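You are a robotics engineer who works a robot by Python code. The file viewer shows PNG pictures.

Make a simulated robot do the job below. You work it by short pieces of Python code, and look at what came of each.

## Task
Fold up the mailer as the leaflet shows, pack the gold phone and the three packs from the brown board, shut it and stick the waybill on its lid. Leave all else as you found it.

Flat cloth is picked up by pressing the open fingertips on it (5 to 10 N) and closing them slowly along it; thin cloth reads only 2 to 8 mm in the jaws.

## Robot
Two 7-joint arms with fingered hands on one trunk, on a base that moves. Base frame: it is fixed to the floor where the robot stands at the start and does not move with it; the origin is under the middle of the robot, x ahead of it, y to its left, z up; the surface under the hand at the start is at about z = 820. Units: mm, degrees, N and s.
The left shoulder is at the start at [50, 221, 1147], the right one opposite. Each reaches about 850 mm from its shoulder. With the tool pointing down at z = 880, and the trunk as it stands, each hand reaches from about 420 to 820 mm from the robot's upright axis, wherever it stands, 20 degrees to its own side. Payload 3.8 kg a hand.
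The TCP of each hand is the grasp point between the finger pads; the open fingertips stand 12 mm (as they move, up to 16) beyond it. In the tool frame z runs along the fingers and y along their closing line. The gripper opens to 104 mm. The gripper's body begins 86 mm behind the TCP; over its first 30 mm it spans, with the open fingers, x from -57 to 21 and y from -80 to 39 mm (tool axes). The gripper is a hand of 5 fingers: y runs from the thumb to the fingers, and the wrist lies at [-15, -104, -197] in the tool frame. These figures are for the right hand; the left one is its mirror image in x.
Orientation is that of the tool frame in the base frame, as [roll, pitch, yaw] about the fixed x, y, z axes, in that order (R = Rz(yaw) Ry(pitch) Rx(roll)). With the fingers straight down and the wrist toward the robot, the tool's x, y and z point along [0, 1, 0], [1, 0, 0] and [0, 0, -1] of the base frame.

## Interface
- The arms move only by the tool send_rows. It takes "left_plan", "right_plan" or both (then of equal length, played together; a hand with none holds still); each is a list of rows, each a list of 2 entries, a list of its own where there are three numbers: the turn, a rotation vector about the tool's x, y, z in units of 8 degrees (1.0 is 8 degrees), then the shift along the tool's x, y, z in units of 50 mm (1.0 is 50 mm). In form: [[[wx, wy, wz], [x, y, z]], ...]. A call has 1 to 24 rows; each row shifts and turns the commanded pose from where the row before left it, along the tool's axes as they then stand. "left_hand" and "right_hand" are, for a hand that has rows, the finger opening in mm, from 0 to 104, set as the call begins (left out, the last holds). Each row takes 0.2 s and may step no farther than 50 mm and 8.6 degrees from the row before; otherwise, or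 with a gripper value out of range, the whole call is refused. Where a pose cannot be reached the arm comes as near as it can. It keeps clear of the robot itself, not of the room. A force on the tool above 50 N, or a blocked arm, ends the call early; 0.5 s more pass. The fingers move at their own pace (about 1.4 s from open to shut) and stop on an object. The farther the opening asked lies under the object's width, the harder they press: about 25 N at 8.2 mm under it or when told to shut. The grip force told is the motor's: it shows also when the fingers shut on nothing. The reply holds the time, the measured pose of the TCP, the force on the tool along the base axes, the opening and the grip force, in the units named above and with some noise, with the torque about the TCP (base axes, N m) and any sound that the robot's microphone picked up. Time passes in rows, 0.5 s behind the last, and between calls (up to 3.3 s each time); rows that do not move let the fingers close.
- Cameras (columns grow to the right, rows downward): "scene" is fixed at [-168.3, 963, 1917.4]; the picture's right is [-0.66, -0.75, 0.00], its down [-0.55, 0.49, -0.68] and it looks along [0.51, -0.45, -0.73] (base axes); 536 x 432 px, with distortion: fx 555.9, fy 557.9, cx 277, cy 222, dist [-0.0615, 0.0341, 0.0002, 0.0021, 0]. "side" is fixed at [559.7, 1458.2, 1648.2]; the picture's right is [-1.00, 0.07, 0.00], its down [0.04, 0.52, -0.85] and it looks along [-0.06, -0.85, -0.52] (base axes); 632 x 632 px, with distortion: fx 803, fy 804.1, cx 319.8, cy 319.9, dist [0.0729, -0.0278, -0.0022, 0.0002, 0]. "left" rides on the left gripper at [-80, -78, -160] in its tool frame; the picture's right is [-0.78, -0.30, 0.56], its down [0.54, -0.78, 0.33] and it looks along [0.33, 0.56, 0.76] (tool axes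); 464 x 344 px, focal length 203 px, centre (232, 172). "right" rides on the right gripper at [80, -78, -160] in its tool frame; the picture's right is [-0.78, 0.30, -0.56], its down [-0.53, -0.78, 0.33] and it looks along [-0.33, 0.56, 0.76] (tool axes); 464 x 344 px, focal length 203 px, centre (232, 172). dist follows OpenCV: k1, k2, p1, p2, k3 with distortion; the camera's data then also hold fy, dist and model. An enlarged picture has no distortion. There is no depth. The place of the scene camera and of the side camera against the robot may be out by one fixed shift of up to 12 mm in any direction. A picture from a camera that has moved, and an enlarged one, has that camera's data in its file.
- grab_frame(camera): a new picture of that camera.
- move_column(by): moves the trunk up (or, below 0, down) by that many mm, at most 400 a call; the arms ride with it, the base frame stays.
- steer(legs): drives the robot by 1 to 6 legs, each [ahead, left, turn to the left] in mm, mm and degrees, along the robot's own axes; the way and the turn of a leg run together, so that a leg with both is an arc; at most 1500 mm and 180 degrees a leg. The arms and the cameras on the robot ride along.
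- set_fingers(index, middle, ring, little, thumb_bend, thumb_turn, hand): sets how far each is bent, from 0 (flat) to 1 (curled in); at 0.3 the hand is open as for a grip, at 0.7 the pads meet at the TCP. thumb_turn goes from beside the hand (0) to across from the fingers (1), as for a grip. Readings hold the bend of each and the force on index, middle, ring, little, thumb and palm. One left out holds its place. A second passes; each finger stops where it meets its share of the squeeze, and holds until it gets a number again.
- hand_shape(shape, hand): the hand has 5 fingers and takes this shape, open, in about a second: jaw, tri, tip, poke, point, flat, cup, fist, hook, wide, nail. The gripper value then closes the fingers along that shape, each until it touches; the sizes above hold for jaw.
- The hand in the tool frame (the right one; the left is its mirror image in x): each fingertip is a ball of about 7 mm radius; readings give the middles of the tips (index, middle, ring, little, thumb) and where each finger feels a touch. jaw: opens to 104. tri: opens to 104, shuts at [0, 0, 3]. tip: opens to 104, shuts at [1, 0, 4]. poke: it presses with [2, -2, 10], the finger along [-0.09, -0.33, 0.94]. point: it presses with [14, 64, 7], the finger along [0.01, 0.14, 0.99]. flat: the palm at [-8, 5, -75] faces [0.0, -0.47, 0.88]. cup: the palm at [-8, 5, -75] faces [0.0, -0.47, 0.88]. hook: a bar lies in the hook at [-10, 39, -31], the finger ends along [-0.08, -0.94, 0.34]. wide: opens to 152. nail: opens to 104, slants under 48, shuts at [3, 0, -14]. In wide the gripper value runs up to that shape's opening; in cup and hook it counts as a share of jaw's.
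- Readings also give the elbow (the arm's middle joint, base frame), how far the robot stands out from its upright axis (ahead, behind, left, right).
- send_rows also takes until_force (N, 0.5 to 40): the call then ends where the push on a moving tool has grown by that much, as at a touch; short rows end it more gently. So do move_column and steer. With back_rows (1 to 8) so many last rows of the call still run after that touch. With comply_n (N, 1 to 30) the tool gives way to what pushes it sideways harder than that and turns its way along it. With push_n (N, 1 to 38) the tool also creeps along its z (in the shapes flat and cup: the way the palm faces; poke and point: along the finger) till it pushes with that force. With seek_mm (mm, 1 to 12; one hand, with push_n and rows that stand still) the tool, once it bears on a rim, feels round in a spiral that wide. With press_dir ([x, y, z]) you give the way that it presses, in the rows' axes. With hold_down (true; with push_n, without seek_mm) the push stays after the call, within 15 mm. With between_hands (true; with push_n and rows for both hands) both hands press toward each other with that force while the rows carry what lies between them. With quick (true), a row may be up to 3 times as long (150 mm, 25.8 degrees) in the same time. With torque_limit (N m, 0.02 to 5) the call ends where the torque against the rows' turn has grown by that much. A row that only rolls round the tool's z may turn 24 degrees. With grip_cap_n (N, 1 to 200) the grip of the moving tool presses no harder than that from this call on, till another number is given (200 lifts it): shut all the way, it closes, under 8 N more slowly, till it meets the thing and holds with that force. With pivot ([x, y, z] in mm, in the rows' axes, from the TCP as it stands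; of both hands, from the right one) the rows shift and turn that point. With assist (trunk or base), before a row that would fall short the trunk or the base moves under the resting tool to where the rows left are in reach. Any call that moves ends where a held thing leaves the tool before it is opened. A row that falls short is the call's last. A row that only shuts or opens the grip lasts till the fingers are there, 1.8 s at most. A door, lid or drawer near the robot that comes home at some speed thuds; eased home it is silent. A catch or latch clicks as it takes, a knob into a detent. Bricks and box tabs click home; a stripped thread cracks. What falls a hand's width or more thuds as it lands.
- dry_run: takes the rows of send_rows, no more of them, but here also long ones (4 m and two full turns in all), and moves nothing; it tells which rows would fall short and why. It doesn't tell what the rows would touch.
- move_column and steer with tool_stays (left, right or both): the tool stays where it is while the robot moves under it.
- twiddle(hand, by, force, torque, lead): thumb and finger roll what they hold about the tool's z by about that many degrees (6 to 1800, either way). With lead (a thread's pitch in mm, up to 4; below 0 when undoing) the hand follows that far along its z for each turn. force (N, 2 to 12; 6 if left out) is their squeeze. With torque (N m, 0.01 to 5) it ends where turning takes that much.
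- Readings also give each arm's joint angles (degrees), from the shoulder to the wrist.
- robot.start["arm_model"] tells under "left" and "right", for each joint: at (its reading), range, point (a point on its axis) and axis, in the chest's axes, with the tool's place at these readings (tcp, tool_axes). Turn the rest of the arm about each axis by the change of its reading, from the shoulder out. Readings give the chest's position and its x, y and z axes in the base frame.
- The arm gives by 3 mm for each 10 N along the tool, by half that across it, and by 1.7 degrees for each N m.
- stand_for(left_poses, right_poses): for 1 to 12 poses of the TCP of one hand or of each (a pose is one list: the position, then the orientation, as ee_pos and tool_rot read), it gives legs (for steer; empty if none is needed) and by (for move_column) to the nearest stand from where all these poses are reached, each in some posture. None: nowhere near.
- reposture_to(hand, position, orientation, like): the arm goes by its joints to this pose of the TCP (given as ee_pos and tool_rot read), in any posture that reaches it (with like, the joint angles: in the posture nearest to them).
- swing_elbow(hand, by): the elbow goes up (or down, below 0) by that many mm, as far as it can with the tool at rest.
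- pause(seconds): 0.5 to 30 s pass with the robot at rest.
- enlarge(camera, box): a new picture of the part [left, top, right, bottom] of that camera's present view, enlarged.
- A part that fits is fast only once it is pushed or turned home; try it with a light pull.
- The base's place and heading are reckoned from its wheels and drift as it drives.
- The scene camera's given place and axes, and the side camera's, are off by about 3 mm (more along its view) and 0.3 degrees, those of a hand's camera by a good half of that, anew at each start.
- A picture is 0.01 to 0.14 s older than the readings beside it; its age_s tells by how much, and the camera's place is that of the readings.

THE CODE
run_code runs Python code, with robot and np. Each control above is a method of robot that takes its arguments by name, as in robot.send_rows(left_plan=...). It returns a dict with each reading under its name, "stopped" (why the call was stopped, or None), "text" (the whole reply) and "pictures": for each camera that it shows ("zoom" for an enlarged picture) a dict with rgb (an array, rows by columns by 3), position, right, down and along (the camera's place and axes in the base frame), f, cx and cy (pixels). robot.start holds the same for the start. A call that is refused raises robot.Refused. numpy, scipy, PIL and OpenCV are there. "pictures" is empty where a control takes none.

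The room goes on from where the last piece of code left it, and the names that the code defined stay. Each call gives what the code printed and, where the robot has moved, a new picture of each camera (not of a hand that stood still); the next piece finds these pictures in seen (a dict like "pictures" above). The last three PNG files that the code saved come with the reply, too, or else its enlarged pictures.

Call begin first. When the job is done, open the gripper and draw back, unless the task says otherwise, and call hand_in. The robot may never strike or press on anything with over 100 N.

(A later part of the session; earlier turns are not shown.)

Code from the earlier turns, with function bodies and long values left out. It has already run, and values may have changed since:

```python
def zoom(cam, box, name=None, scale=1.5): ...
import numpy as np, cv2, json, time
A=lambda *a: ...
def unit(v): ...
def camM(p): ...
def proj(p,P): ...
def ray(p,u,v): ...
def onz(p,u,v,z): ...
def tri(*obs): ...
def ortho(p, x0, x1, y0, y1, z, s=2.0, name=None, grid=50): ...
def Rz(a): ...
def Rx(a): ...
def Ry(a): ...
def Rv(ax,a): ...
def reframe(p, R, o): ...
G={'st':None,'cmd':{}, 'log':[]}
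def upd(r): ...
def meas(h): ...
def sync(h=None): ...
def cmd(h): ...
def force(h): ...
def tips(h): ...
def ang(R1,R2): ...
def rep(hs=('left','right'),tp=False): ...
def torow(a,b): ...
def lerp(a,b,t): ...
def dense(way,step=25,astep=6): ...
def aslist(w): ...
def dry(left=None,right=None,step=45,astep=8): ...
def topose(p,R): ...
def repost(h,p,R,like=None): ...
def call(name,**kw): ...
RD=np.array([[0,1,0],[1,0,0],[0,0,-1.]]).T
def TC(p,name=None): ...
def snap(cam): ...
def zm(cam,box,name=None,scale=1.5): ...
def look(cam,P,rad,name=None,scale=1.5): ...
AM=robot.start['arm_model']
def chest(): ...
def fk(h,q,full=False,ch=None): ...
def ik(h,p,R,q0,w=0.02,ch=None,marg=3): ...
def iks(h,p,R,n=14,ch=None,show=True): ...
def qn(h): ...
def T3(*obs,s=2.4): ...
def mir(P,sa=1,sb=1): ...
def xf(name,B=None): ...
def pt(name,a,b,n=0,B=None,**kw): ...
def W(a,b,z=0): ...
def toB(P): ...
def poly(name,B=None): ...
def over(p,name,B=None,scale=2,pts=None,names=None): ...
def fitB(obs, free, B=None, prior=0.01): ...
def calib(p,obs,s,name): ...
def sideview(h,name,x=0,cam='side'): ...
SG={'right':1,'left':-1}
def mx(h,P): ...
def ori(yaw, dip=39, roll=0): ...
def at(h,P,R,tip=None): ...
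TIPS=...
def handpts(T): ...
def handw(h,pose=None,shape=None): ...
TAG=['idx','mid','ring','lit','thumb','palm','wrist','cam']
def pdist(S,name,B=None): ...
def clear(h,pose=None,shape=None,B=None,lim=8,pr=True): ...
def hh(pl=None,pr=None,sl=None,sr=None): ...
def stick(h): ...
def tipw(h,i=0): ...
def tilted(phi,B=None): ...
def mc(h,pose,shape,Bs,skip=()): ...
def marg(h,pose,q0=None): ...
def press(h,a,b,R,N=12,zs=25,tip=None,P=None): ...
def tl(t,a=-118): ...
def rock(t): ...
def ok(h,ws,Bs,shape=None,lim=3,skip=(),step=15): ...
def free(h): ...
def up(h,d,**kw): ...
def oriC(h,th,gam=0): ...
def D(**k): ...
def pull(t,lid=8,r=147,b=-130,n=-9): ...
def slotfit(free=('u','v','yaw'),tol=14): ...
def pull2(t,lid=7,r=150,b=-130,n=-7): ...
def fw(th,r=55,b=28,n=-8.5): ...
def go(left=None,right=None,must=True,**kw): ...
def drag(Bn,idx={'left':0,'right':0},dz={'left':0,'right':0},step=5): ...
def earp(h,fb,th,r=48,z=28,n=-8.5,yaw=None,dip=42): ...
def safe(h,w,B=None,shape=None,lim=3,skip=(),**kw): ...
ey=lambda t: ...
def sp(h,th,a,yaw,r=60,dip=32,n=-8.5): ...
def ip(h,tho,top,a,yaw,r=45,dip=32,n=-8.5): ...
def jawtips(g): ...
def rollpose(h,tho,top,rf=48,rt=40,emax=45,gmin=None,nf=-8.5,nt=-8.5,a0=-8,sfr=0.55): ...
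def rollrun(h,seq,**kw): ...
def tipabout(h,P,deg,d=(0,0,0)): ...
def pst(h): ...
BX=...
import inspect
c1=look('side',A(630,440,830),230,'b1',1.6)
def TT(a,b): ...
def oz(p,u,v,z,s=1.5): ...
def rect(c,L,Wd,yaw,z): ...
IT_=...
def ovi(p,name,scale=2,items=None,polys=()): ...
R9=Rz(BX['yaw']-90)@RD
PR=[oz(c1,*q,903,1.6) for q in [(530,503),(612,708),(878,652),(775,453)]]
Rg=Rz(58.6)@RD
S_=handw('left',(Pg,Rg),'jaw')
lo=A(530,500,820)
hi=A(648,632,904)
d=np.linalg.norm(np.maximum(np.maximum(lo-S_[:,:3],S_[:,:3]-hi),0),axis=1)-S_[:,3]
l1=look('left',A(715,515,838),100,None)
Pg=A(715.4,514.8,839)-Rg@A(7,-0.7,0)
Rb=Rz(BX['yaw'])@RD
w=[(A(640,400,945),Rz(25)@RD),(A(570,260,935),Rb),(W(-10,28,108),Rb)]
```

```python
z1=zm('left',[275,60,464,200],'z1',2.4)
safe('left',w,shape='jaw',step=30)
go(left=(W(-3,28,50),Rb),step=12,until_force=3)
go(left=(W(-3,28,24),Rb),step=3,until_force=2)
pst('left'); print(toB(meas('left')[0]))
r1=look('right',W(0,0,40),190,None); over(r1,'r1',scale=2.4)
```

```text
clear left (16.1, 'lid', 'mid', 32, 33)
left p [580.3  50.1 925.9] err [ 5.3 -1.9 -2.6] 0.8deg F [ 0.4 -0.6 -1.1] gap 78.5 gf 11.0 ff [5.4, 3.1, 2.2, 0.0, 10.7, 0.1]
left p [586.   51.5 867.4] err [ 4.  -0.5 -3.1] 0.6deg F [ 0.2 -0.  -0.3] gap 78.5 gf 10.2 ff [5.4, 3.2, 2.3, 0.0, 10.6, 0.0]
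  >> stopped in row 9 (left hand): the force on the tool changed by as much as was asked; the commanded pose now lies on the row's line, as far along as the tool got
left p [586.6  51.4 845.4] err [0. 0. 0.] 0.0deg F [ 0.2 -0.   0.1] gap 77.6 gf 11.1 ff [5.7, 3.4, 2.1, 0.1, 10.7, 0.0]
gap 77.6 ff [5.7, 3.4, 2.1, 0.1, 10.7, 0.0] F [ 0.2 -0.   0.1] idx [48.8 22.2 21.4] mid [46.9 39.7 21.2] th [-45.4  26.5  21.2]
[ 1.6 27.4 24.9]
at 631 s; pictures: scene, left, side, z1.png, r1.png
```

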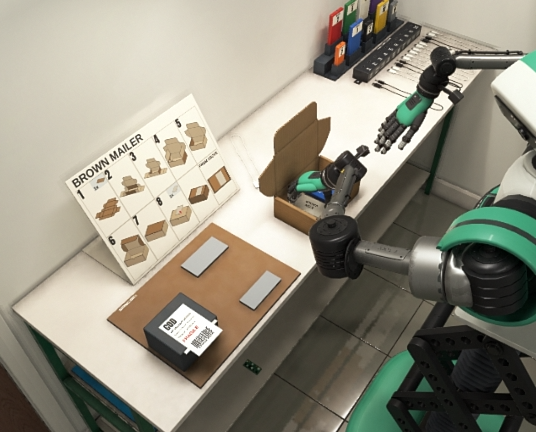

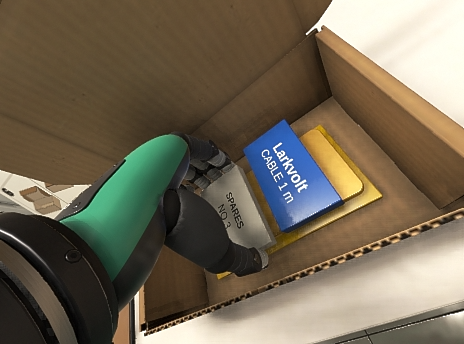

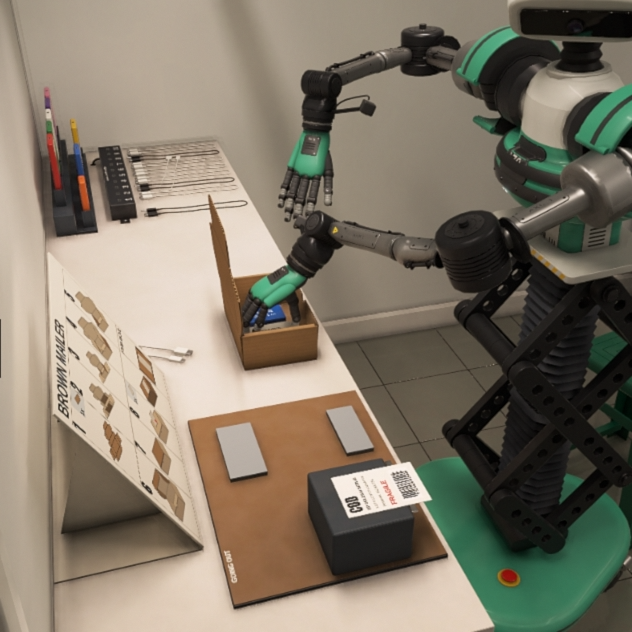

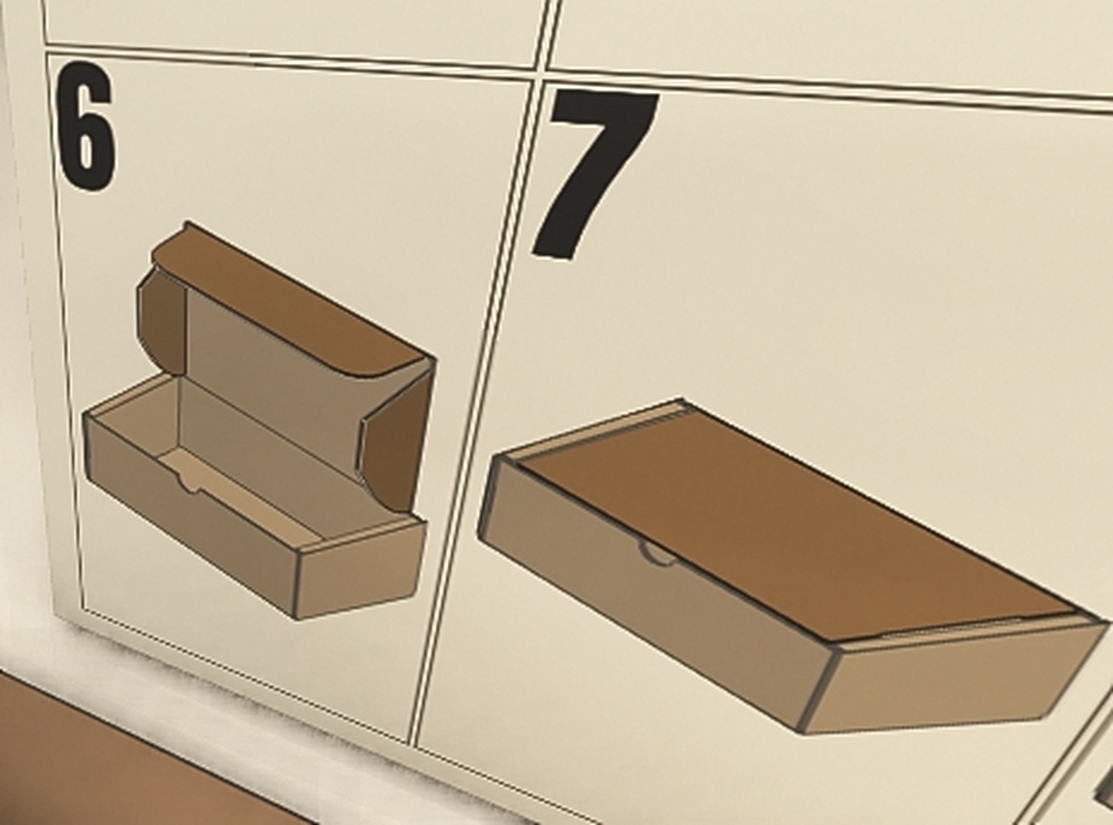

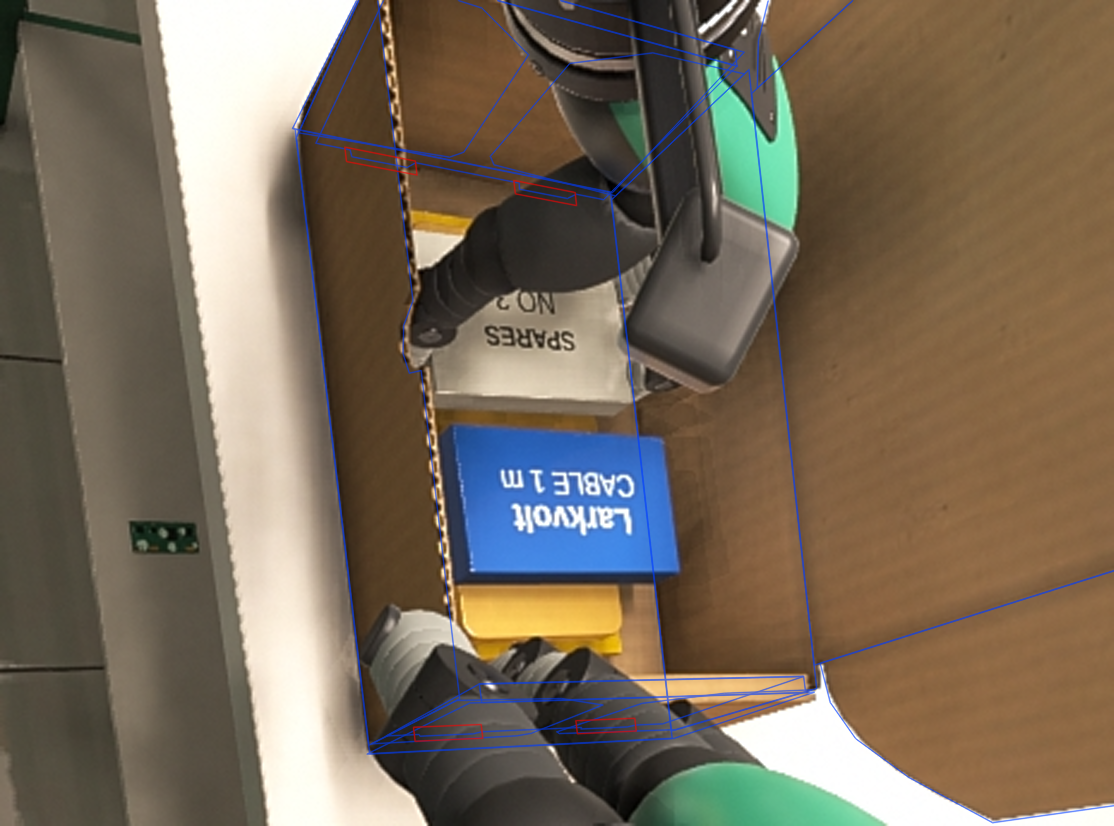

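```python
p,R=cmd('left')
go(left=(p+A(-2,0,1),R),lg=91,hold=5)
pst('left')
go(left=[(p+A(-4,0,25),R)],step=8)
go(left=[(W(-8,28,70),R),(W(-25,40,125),R)],step=20)
r1=look('right',W(0,0,40),190,None); over(r1,'r1',scale=2.4)
l0=snap('left'); over(l0,'l0',scale=2.4)
```

```text
left p [585.1  52.6 846.8] err [0.5 1.1 0.4] 0.1deg F [ 0.1 -0.6  0.4] gap 89.4 gf 0.1 ff [0.0, 0.1, 0.0, 0.1, 0.0, 0.0]
gap 89.4 ff [0.0, 0.1, 0.0, 0.1, 0.0, 0.0] F [ 0.1 -0.6  0.4] idx [52.8 23.  22.3] mid [53.2 39.8 23.9] th [-53.4  27.5  23.3]
left p [582.6  50.4 870.5] err [ 0.  -1.   0.1] 0.1deg F [-0.5 -0.3 -0.5] gap 89.4 gf 0.1 ff [0.1, 0.0, 0.0, 0.0, 0.1, 0.0]
left p [559.6  64.4 945.9] err [-0.4  0.4  0.4] 0.1deg F [ 0.2  0.1 -0.3] gap 91.5 gf 0.0 ff [0.0, 0.1, 0.1, 0.0, 0.1, 0.0]
at 635 s; pictures: scene, left, side, r1.png, l0.png
```

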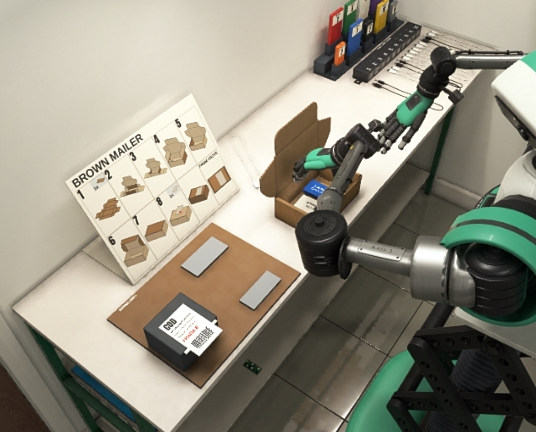

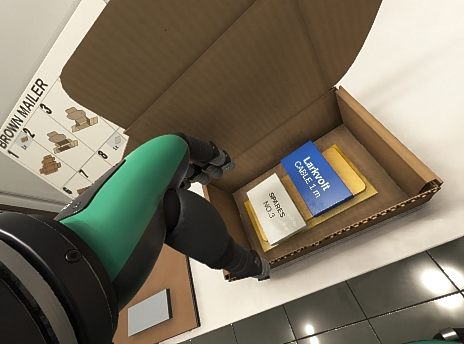

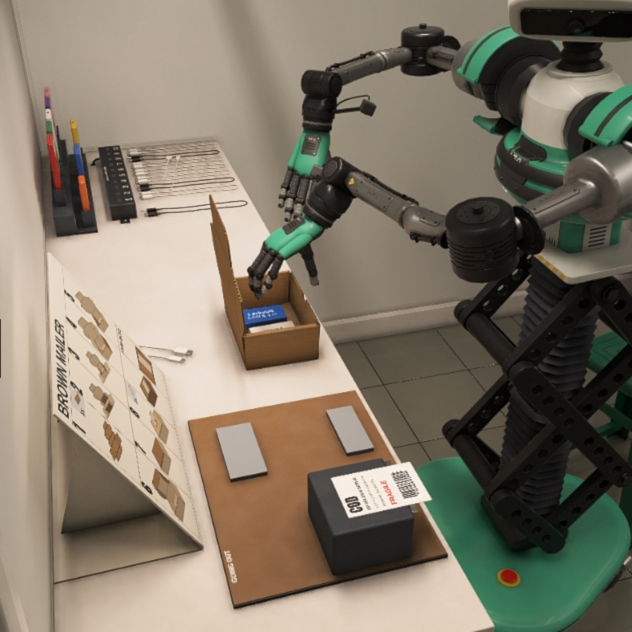

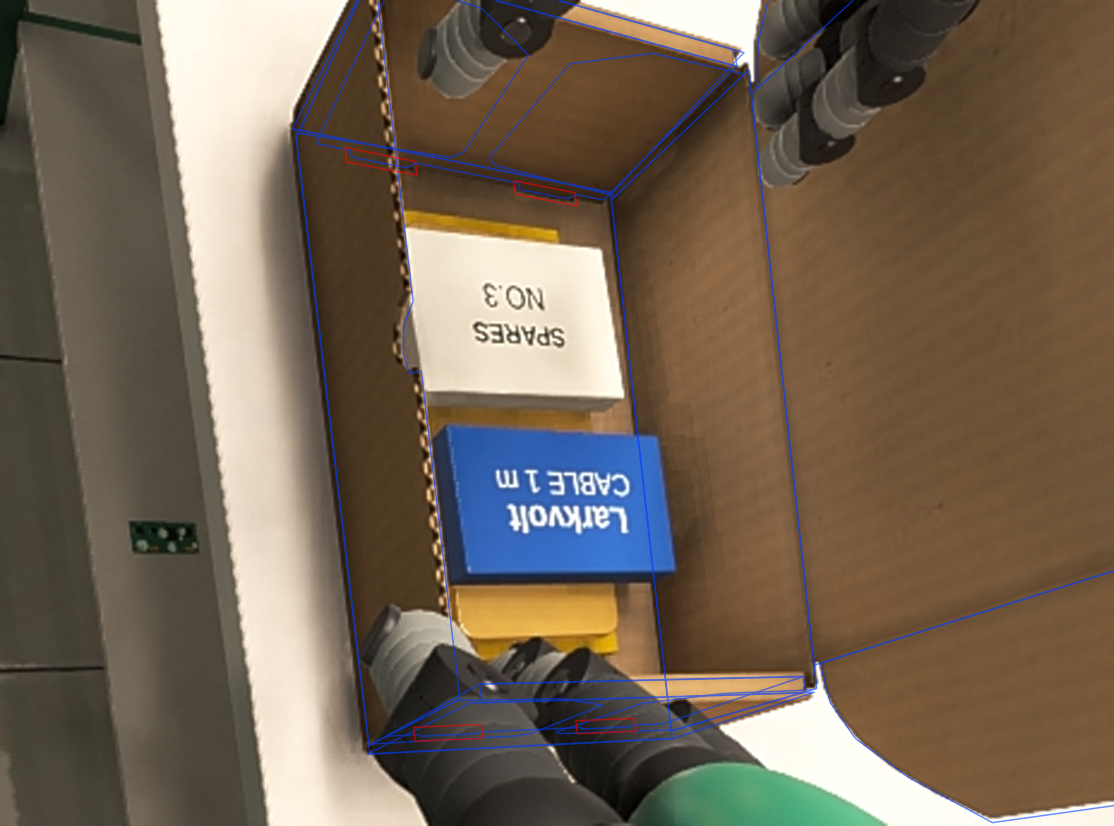

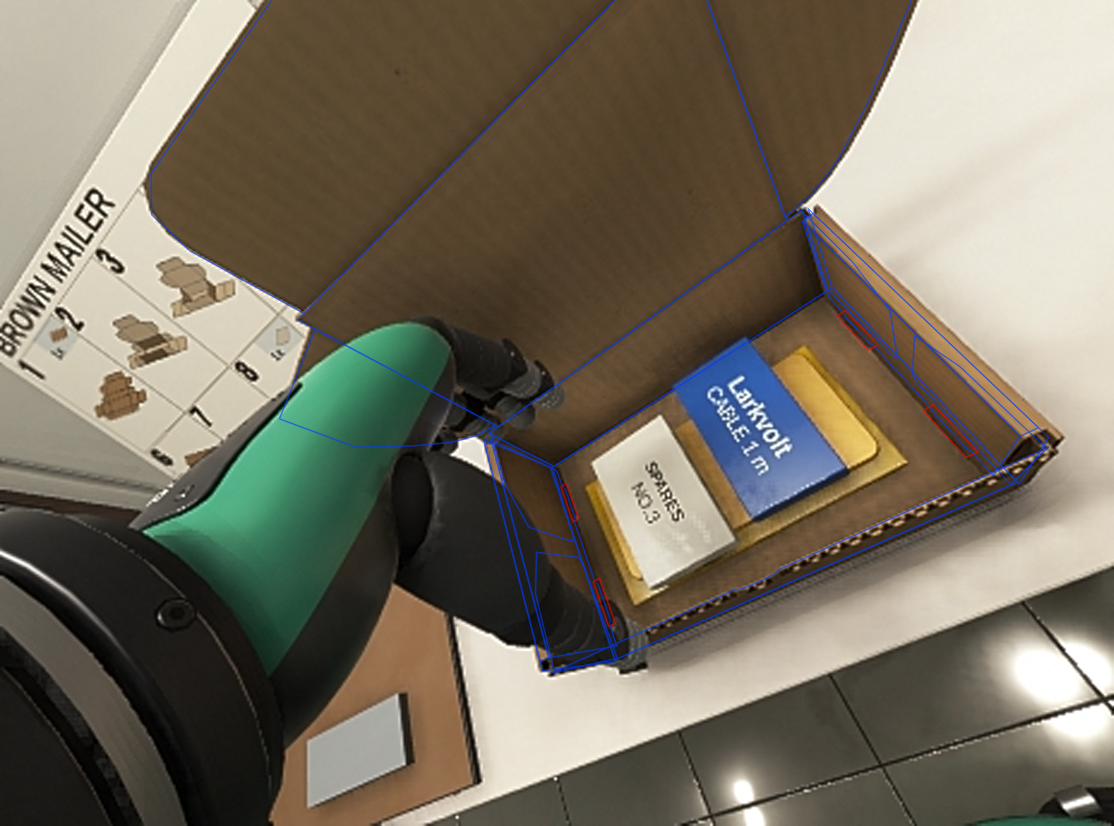

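```python
safe('left',[(A(500,120,990),RD),(A(500,260,1010),Rz(-30)@RD)],shape='jaw',step=35,lg=50,grip_cap_n=200)
st=G['st']; x,y,hd=st['robot x, y, heading']; Tr=Rz(-12.3)@A(x,y,0); print(Tr,hd)
r=call('steer',legs=[[3,24-Tr[1],12.3-hd]]); sync()
st=G['st']; x,y,hd=st['robot x, y, heading']; print(Rz(-12.3)@A(x,y,0),hd)
call('hand_shape',shape='jaw',hand='right'); sync()
print(TIPS['tip'],SG,AM['left']['range'],AM['right']['range'])
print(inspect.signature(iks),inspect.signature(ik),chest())
rep('left');rep('right'); print(qn('left'),qn('right'))
```

```text
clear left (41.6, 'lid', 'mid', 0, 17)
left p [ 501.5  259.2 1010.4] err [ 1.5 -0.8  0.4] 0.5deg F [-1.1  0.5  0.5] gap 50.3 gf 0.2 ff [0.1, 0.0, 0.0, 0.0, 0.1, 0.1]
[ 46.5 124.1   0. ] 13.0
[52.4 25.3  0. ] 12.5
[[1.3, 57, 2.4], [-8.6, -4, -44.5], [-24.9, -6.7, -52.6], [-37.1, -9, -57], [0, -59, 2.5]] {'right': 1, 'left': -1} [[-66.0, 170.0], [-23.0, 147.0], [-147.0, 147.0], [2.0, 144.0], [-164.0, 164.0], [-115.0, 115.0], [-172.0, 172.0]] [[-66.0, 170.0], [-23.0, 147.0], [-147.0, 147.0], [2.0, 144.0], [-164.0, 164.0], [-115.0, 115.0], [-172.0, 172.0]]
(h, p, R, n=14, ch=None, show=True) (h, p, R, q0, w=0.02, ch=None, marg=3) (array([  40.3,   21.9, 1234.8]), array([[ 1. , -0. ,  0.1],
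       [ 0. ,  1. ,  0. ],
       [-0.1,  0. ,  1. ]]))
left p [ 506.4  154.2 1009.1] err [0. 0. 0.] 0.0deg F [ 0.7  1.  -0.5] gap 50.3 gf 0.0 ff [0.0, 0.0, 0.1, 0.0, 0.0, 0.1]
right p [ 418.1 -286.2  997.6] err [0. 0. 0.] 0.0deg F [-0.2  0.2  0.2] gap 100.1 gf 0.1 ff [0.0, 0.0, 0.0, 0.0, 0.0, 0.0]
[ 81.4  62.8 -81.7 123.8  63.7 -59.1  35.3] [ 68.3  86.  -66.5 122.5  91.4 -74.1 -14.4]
at 639 s; pictures: scene, right, left, side
```

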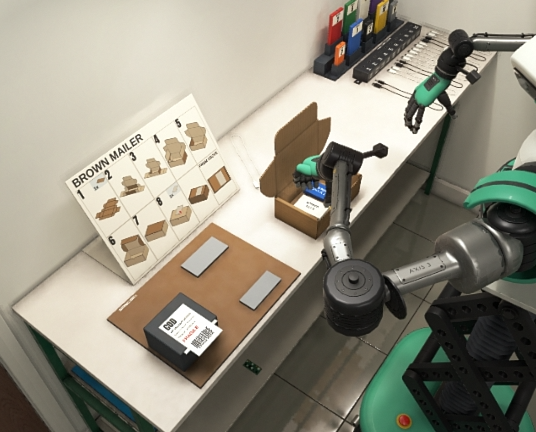

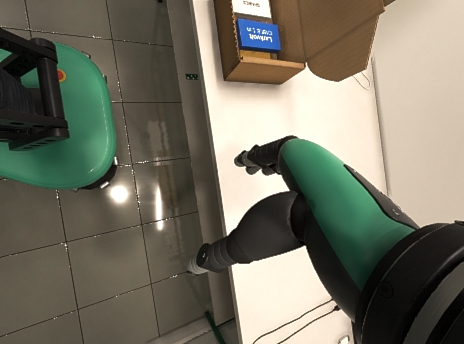

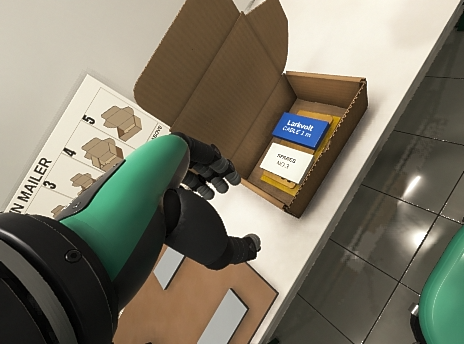

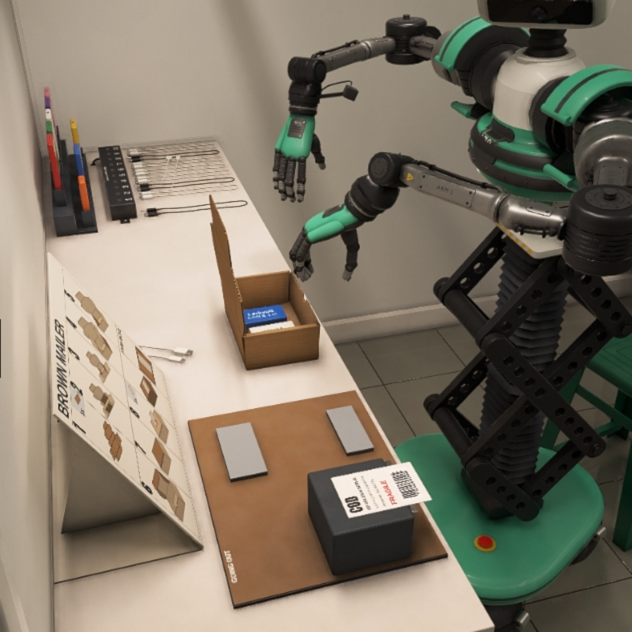

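```python
l1=look('left',W(20,0,110),220,None); over(l1,'l1',scale=2.4)
r1=look('right',W(20,-90,70),150,None); over(r1,'r1',scale=2.4)
s1=look('side',W(0,0,110),190,None); over(s1,'s1',scale=1.5)
```

```text
at 639 s; pictures: l1.png, r1.png, s1.png
```

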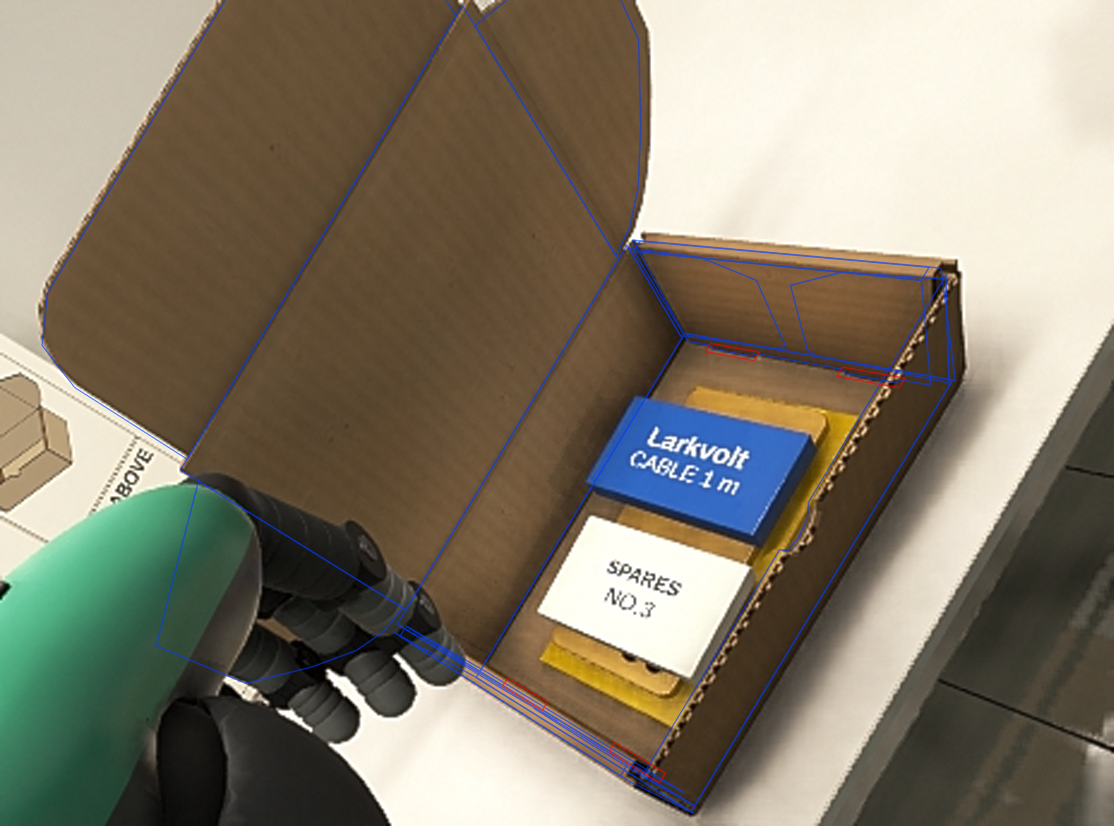

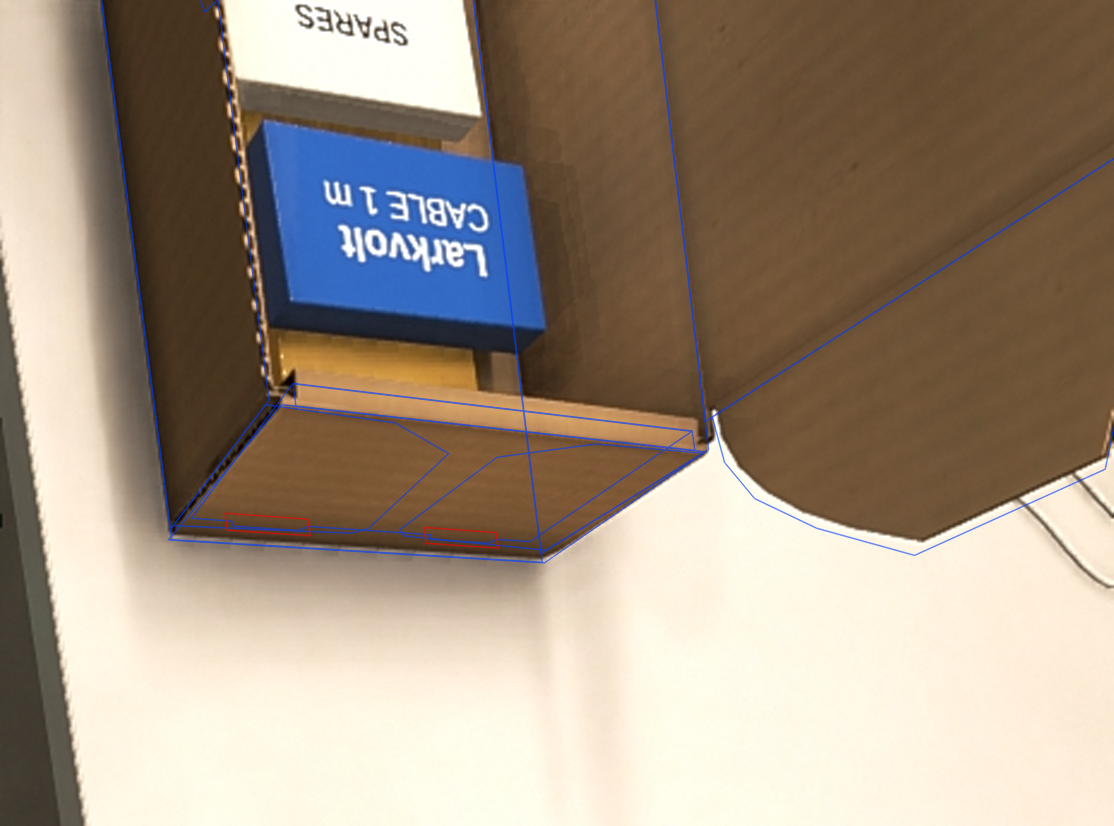

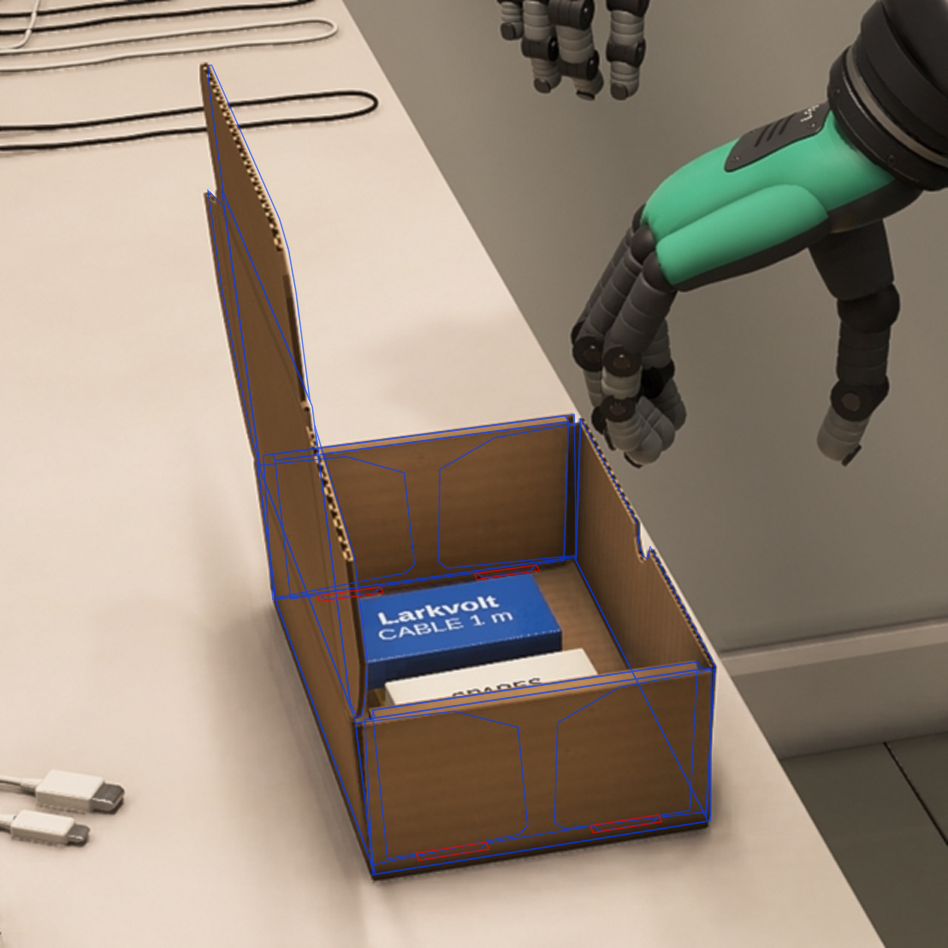

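```python
BX.update(u=BX['u']+0.5,tuck=0,wL=0,wR=0)
def tuckpose(th,rho,B=None,r=48,b=8):
    B=dict(B or BX,tuck=th); lean=90-B['B']-B.get('lid',0)
    R=Rz(B['yaw'])@Ry(-(rho-lean))@RD
    return (pt('tuck',268+r,b,0,B)-R@A(0,0,3.5),R)
rho=lambda th: np.interp(th,[0,10,40,70,100,120],[0,20,52,68,78,82])
TIPS['jaw']=jawtips(3)
q=qn('right')
for th in (0,10,25,40,55,70,85,100):
    P=tuckpose(th,rho(th)); e,m,q=marg('right',P,q)
    print(th,P[0],P[1][:,2],e,m,q,mc('right',P,'jaw',[D(tuck=th)],skip=('tuck',)))
print(pt('tuck',316,0,5,BX)-pt('tuck',316,0,0,BX))
```

```text
0 [ 667.4   32.  1073.4] [-0.1  0.  -1. ] 0.0 33 [ 89.  13. -76.  70.  54. -82.  56.] (-0.2, 'tuck', 'thumb')
10 [ 657.8   32.  1073. ] [ 0.3  0.  -1. ] 0.0 36 [ 85.  22. -80.  92.  32. -78.  72.] (-0.5, 'tuck', 'lit')
25 [ 644.7   32.  1069.5] [ 0.5  0.  -0.8] 0.0 36 [ 81.  25. -86. 103.  10. -79.  84.] (-0.8, 'tuck', 'lit')
40 [ 633.1   32.  1062.8] [ 0.8  0.  -0.7] 0.0 33 [ 78.  26. -93. 107. -13. -82.  95.] (-1.0, 'tuck', 'lit')
55 [ 623.8   32.  1053.7] [ 0.8  0.  -0.6] 0.0 30 [ 75.  26. -98. 107. -25. -85. 101.] (-0.2, 'tuck', 'thumb')
70 [ 617.1   32.  1042.5] [ 0.9  0.  -0.4] 0.0 26 [  73.   24. -103.  104.  -36.  -88.  106.] (-0.2, 'tuck', 'thumb')
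85 [ 613.5   32.  1030.2] [ 0.9  0.  -0.3] 0.0 24 [  71.   23. -106.  100.  -43.  -91.  110.] (-1.4, 'tuck', 'thumb')
100 [ 613.2   32.  1017.4] [ 1.   0.  -0.3] 0.0 22 [  70.   21. -108.   95.  -49.  -93.  114.] (-3.8, 'tuck', 'thumb')
[-5.   0.   0.3]
at 639 s; pictures: none, as the robot has not moved
```

```python
rho=lambda th: np.interp(th,[0,10,40,70,100,120],[0,18,50,73,88,92])
TIPS['jaw']=jawtips(50)
safe('left',[(A(520,300,1010),Rz(-60)@RD)],shape='jaw',step=35)
P0=tuckpose(0,0)
TIPS['jaw']=jawtips(40)
w=[(A(480,-200,1080),Rz(60)@RD),(A(570,-40,1130),RD),(P0[0]+A(0,0,50),P0[1]),P0]
print(dry(right=w)); print(hh(meas('left'),tuckpose(100,88),'jaw','jaw'))
safe('right',w[:-1],shape='jaw',step=35,rg=40)
safe('right',w[-1:],shape='jaw',step=15)
s1=look('side',W(60,0,220),120,None); over(s1,'s1',scale=1.5)
```

```text
clear left (94.1, 'wL', 'ring', 2, 10)
left p [ 520.1  301.2 1009.9] err [ 0.1  1.2 -0.1] 0.2deg F [0.3 0.  0.6] gap 50.5 gf 0.1 ff [0.0, 0.0, 0.1, 0.1, 0.0, 0.1]
every row is in reach
right fingertips at the last pose, as now bent (base frame): [[700.0, 191.0, 1067.0], [705.0, 174.0, 1066.0], [708.0, 159.0, 1070.0], [712.0, 143.0, 1090.0], [587.0, 160.0, 1075.0]]
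(159.2, 'idx', 'cam')
clear right (25.8, 'tuck', 'idx', 28, 31)
right p [ 664.7   30.6 1125.9] err [-2.7 -1.4  2.5] 0.3deg F [ 0.6 -0.3 -0.4] gap 40.6 gf 0.0 ff [0.0, 0.1, 0.1, 0.1, 0.1, 0.1]
clear right (17.3, 'tuck', 'idx', 2, 4)
right p [ 668.8   33.7 1071.8] err [ 1.5  1.7 -1.6] 0.3deg F [-1.   0.2  0.1] gap 40.6 gf 0.1 ff [0.0, 0.1, 0.0, 0.1, 0.0, 0.0]
at 646 s; pictures: scene, right, left, side, s1.png
```

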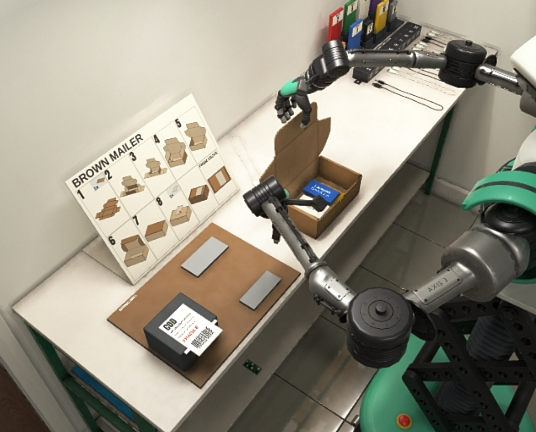

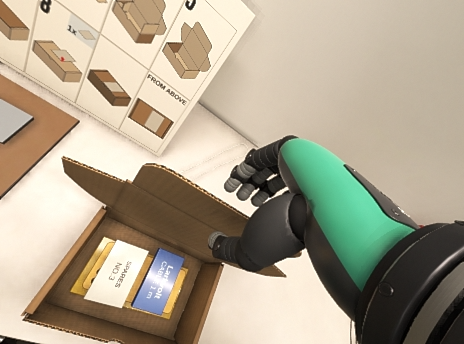

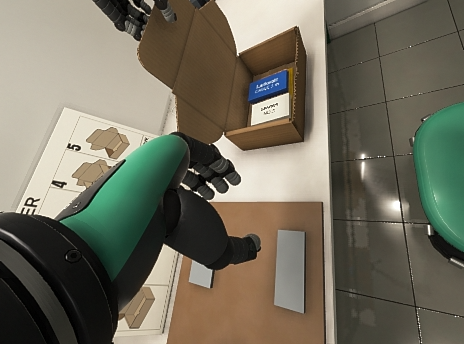

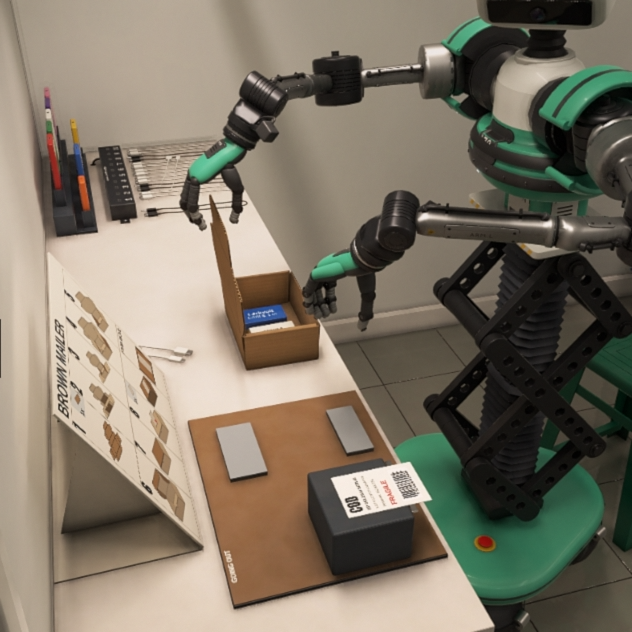

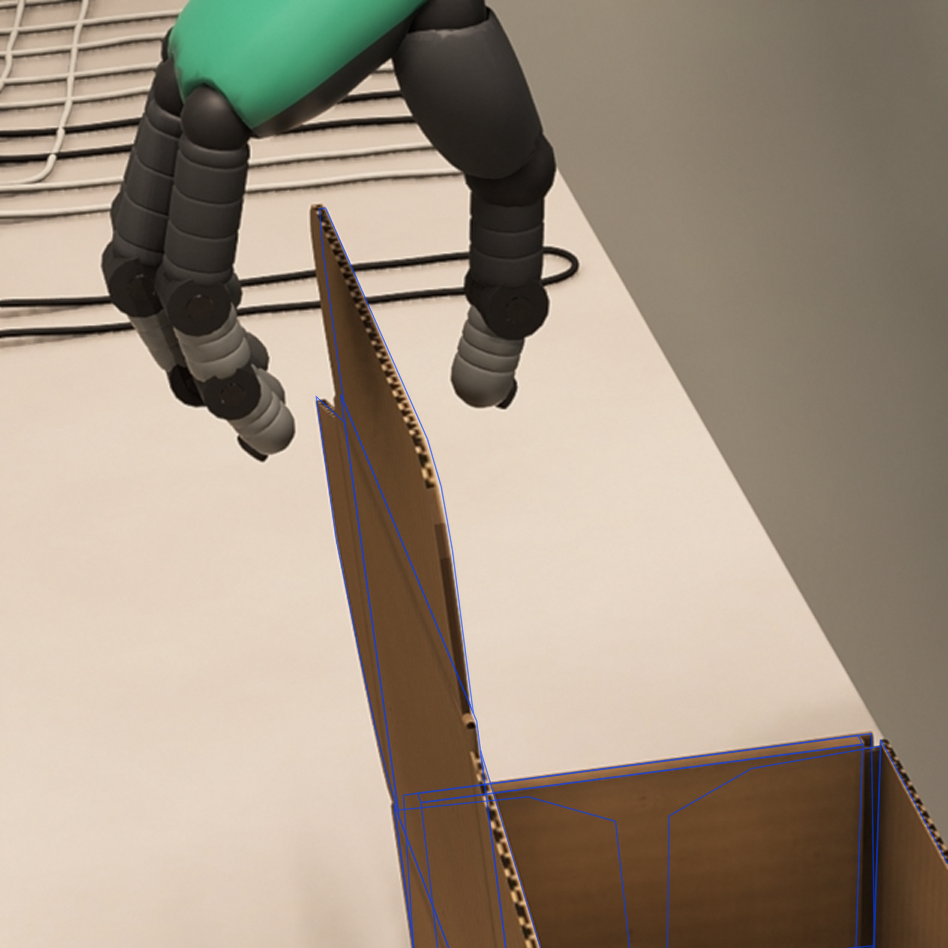

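```python
go(right=P0,hold=1)
go(right=P0,rg=0,hold=9,grip_cap_n=20)
pst('right')
for th in (10,20,30,40):
    go(right=tuckpose(th,rho(th)),step=6,astep=5); 
    print(th,G['st']['right_moment'])
s1=look('side',W(30,0,160),170,None); over(s1,'s1',B=D(tuck=40),scale=1.5)
```

```text
right p [ 667.1   33.6 1074. ] err [-0.3  1.6  0.6] 0.3deg F [-0.1  0.2  0.4] gap 40.6 gf 0.1 ff [0.0, 0.0, 0.0, 0.0, 0.1, 0.1]
right p [ 668.3   29.5 1072.3] err [ 1.  -2.5 -1.1] 0.1deg F [ 0.4 -0.7 -0.7] gap 0.0 gf 19.8 ff [11.9, 4.7, 2.7, 0.4, 18.4, 0.1]
gap 0.0 ff [11.9, 4.7, 2.7, 0.4, 18.4, 0.1] F [ 0.4 -0.7 -0.7] idx [ 86.9   7.7 247.1] mid [ 86.6  -6.1 247.2] th [ 74.4   5.1 248.9]
right p [ 657.1   30.  1073.6] err [-0.8 -2.   0.6] 0.1deg F [-0.5 -1.9  2.8] gap 0.0 gf 19.8 ff [15.1, 3.2, 2.7, 2.0, 23.3, 0.1]
10 [-0.04, 0.08, 0.07]
right p [ 648.7   31.5 1073.5] err [-0.4 -0.5  2.4] 0.3deg F [-1.  -0.5  4.1] gap 0.0 gf 20.3 ff [12.0, 3.5, 3.2, 2.9, 21.5, 0.0]
20 [-0.09, 0.12, 0.13]
right p [ 639.1   31.5 1070.8] err [-1.7 -0.5  3.1] 0.2deg F [-1.4  0.2  6.9] gap 0.0 gf 20.3 ff [13.6, 3.5, 3.3, 2.8, 22.0, 0.0]
30 [-0.2, 0.18, 0.06]
right p [ 631.1   32.1 1067.4] err [-2.   0.1  4.5] 0.2deg F [-1.8  0.4  8.1] gap 0.0 gf 19.7 ff [14.9, 3.5, 3.2, 2.7, 22.6, 0.1]
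40 [-0.15, 0.16, 0.03]
at 654 s; pictures: scene, right, side, s1.png
```

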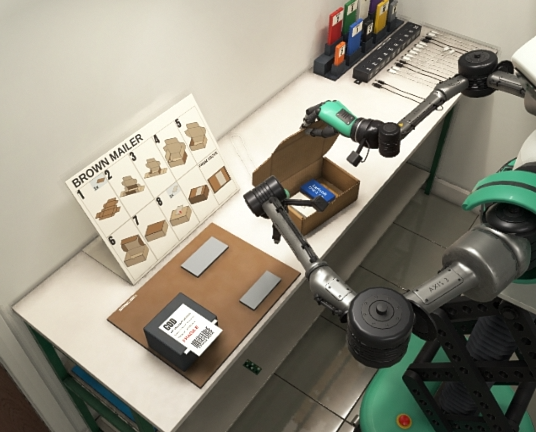

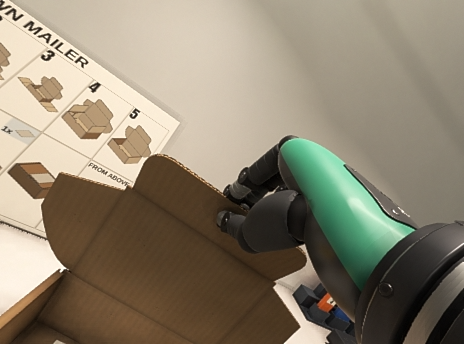

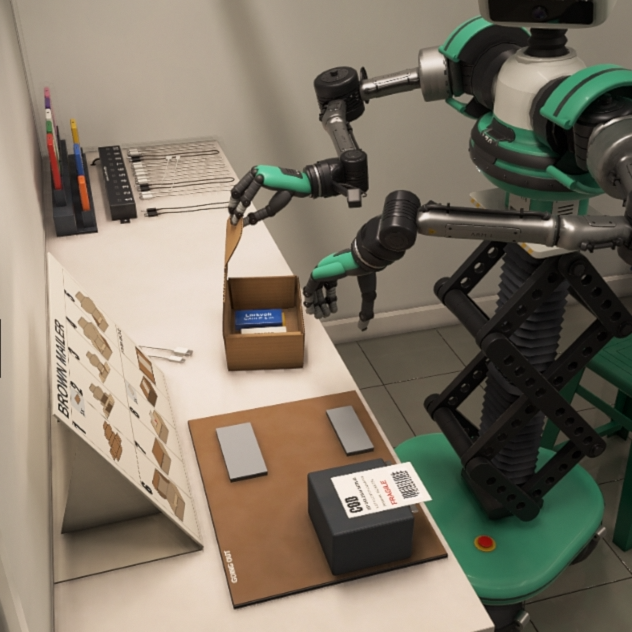

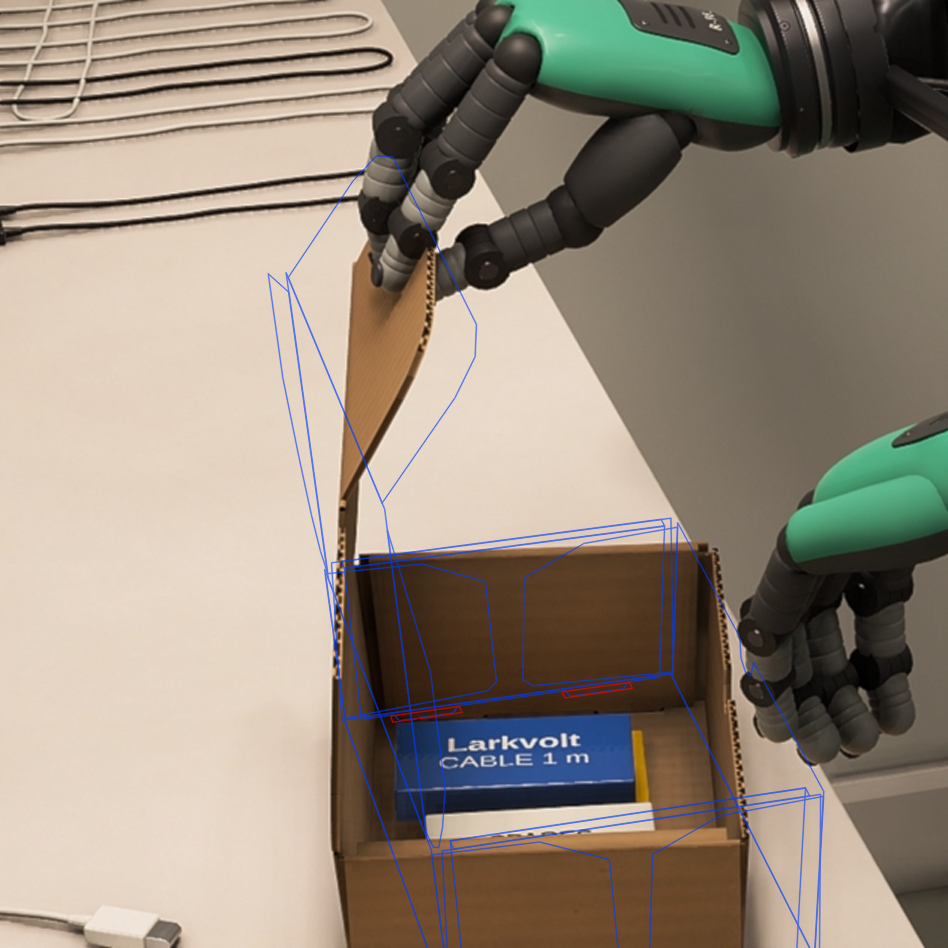

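```python
B1=D(yaw=-15,u=594,v=24,tuck=24,lid=2)
s1=look('side',W(10,0,110),210,None); over(s1,'s1',B=B1,scale=1.5)
r1=snap('right'); over(r1,'r1',B=B1,scale=2.4)
l1=look('left',W(20,0,110),200,None); over(l1,'l1',B=B1,scale=2.4)
print(G['st']['right_fingertips'],G['st']['right_touch'])
```

```text
[[4.9, 6.7, 4.4], [-12.3, 3.6, 3.8], [-28.2, 0.6, -1.2], [-42.4, 2.4, -12.3], [-0.1, -6.8, 2.6]] [[6.6, 2.0, 3.6], [-10.7, -1.3, 2.0], [-26.9, -3.7, -1.2], [-42.6, -2.9, -14.7], [-0.8, -2.4, 4.0]]
at 654 s; pictures: s1.png, r1.png, l1.png
```

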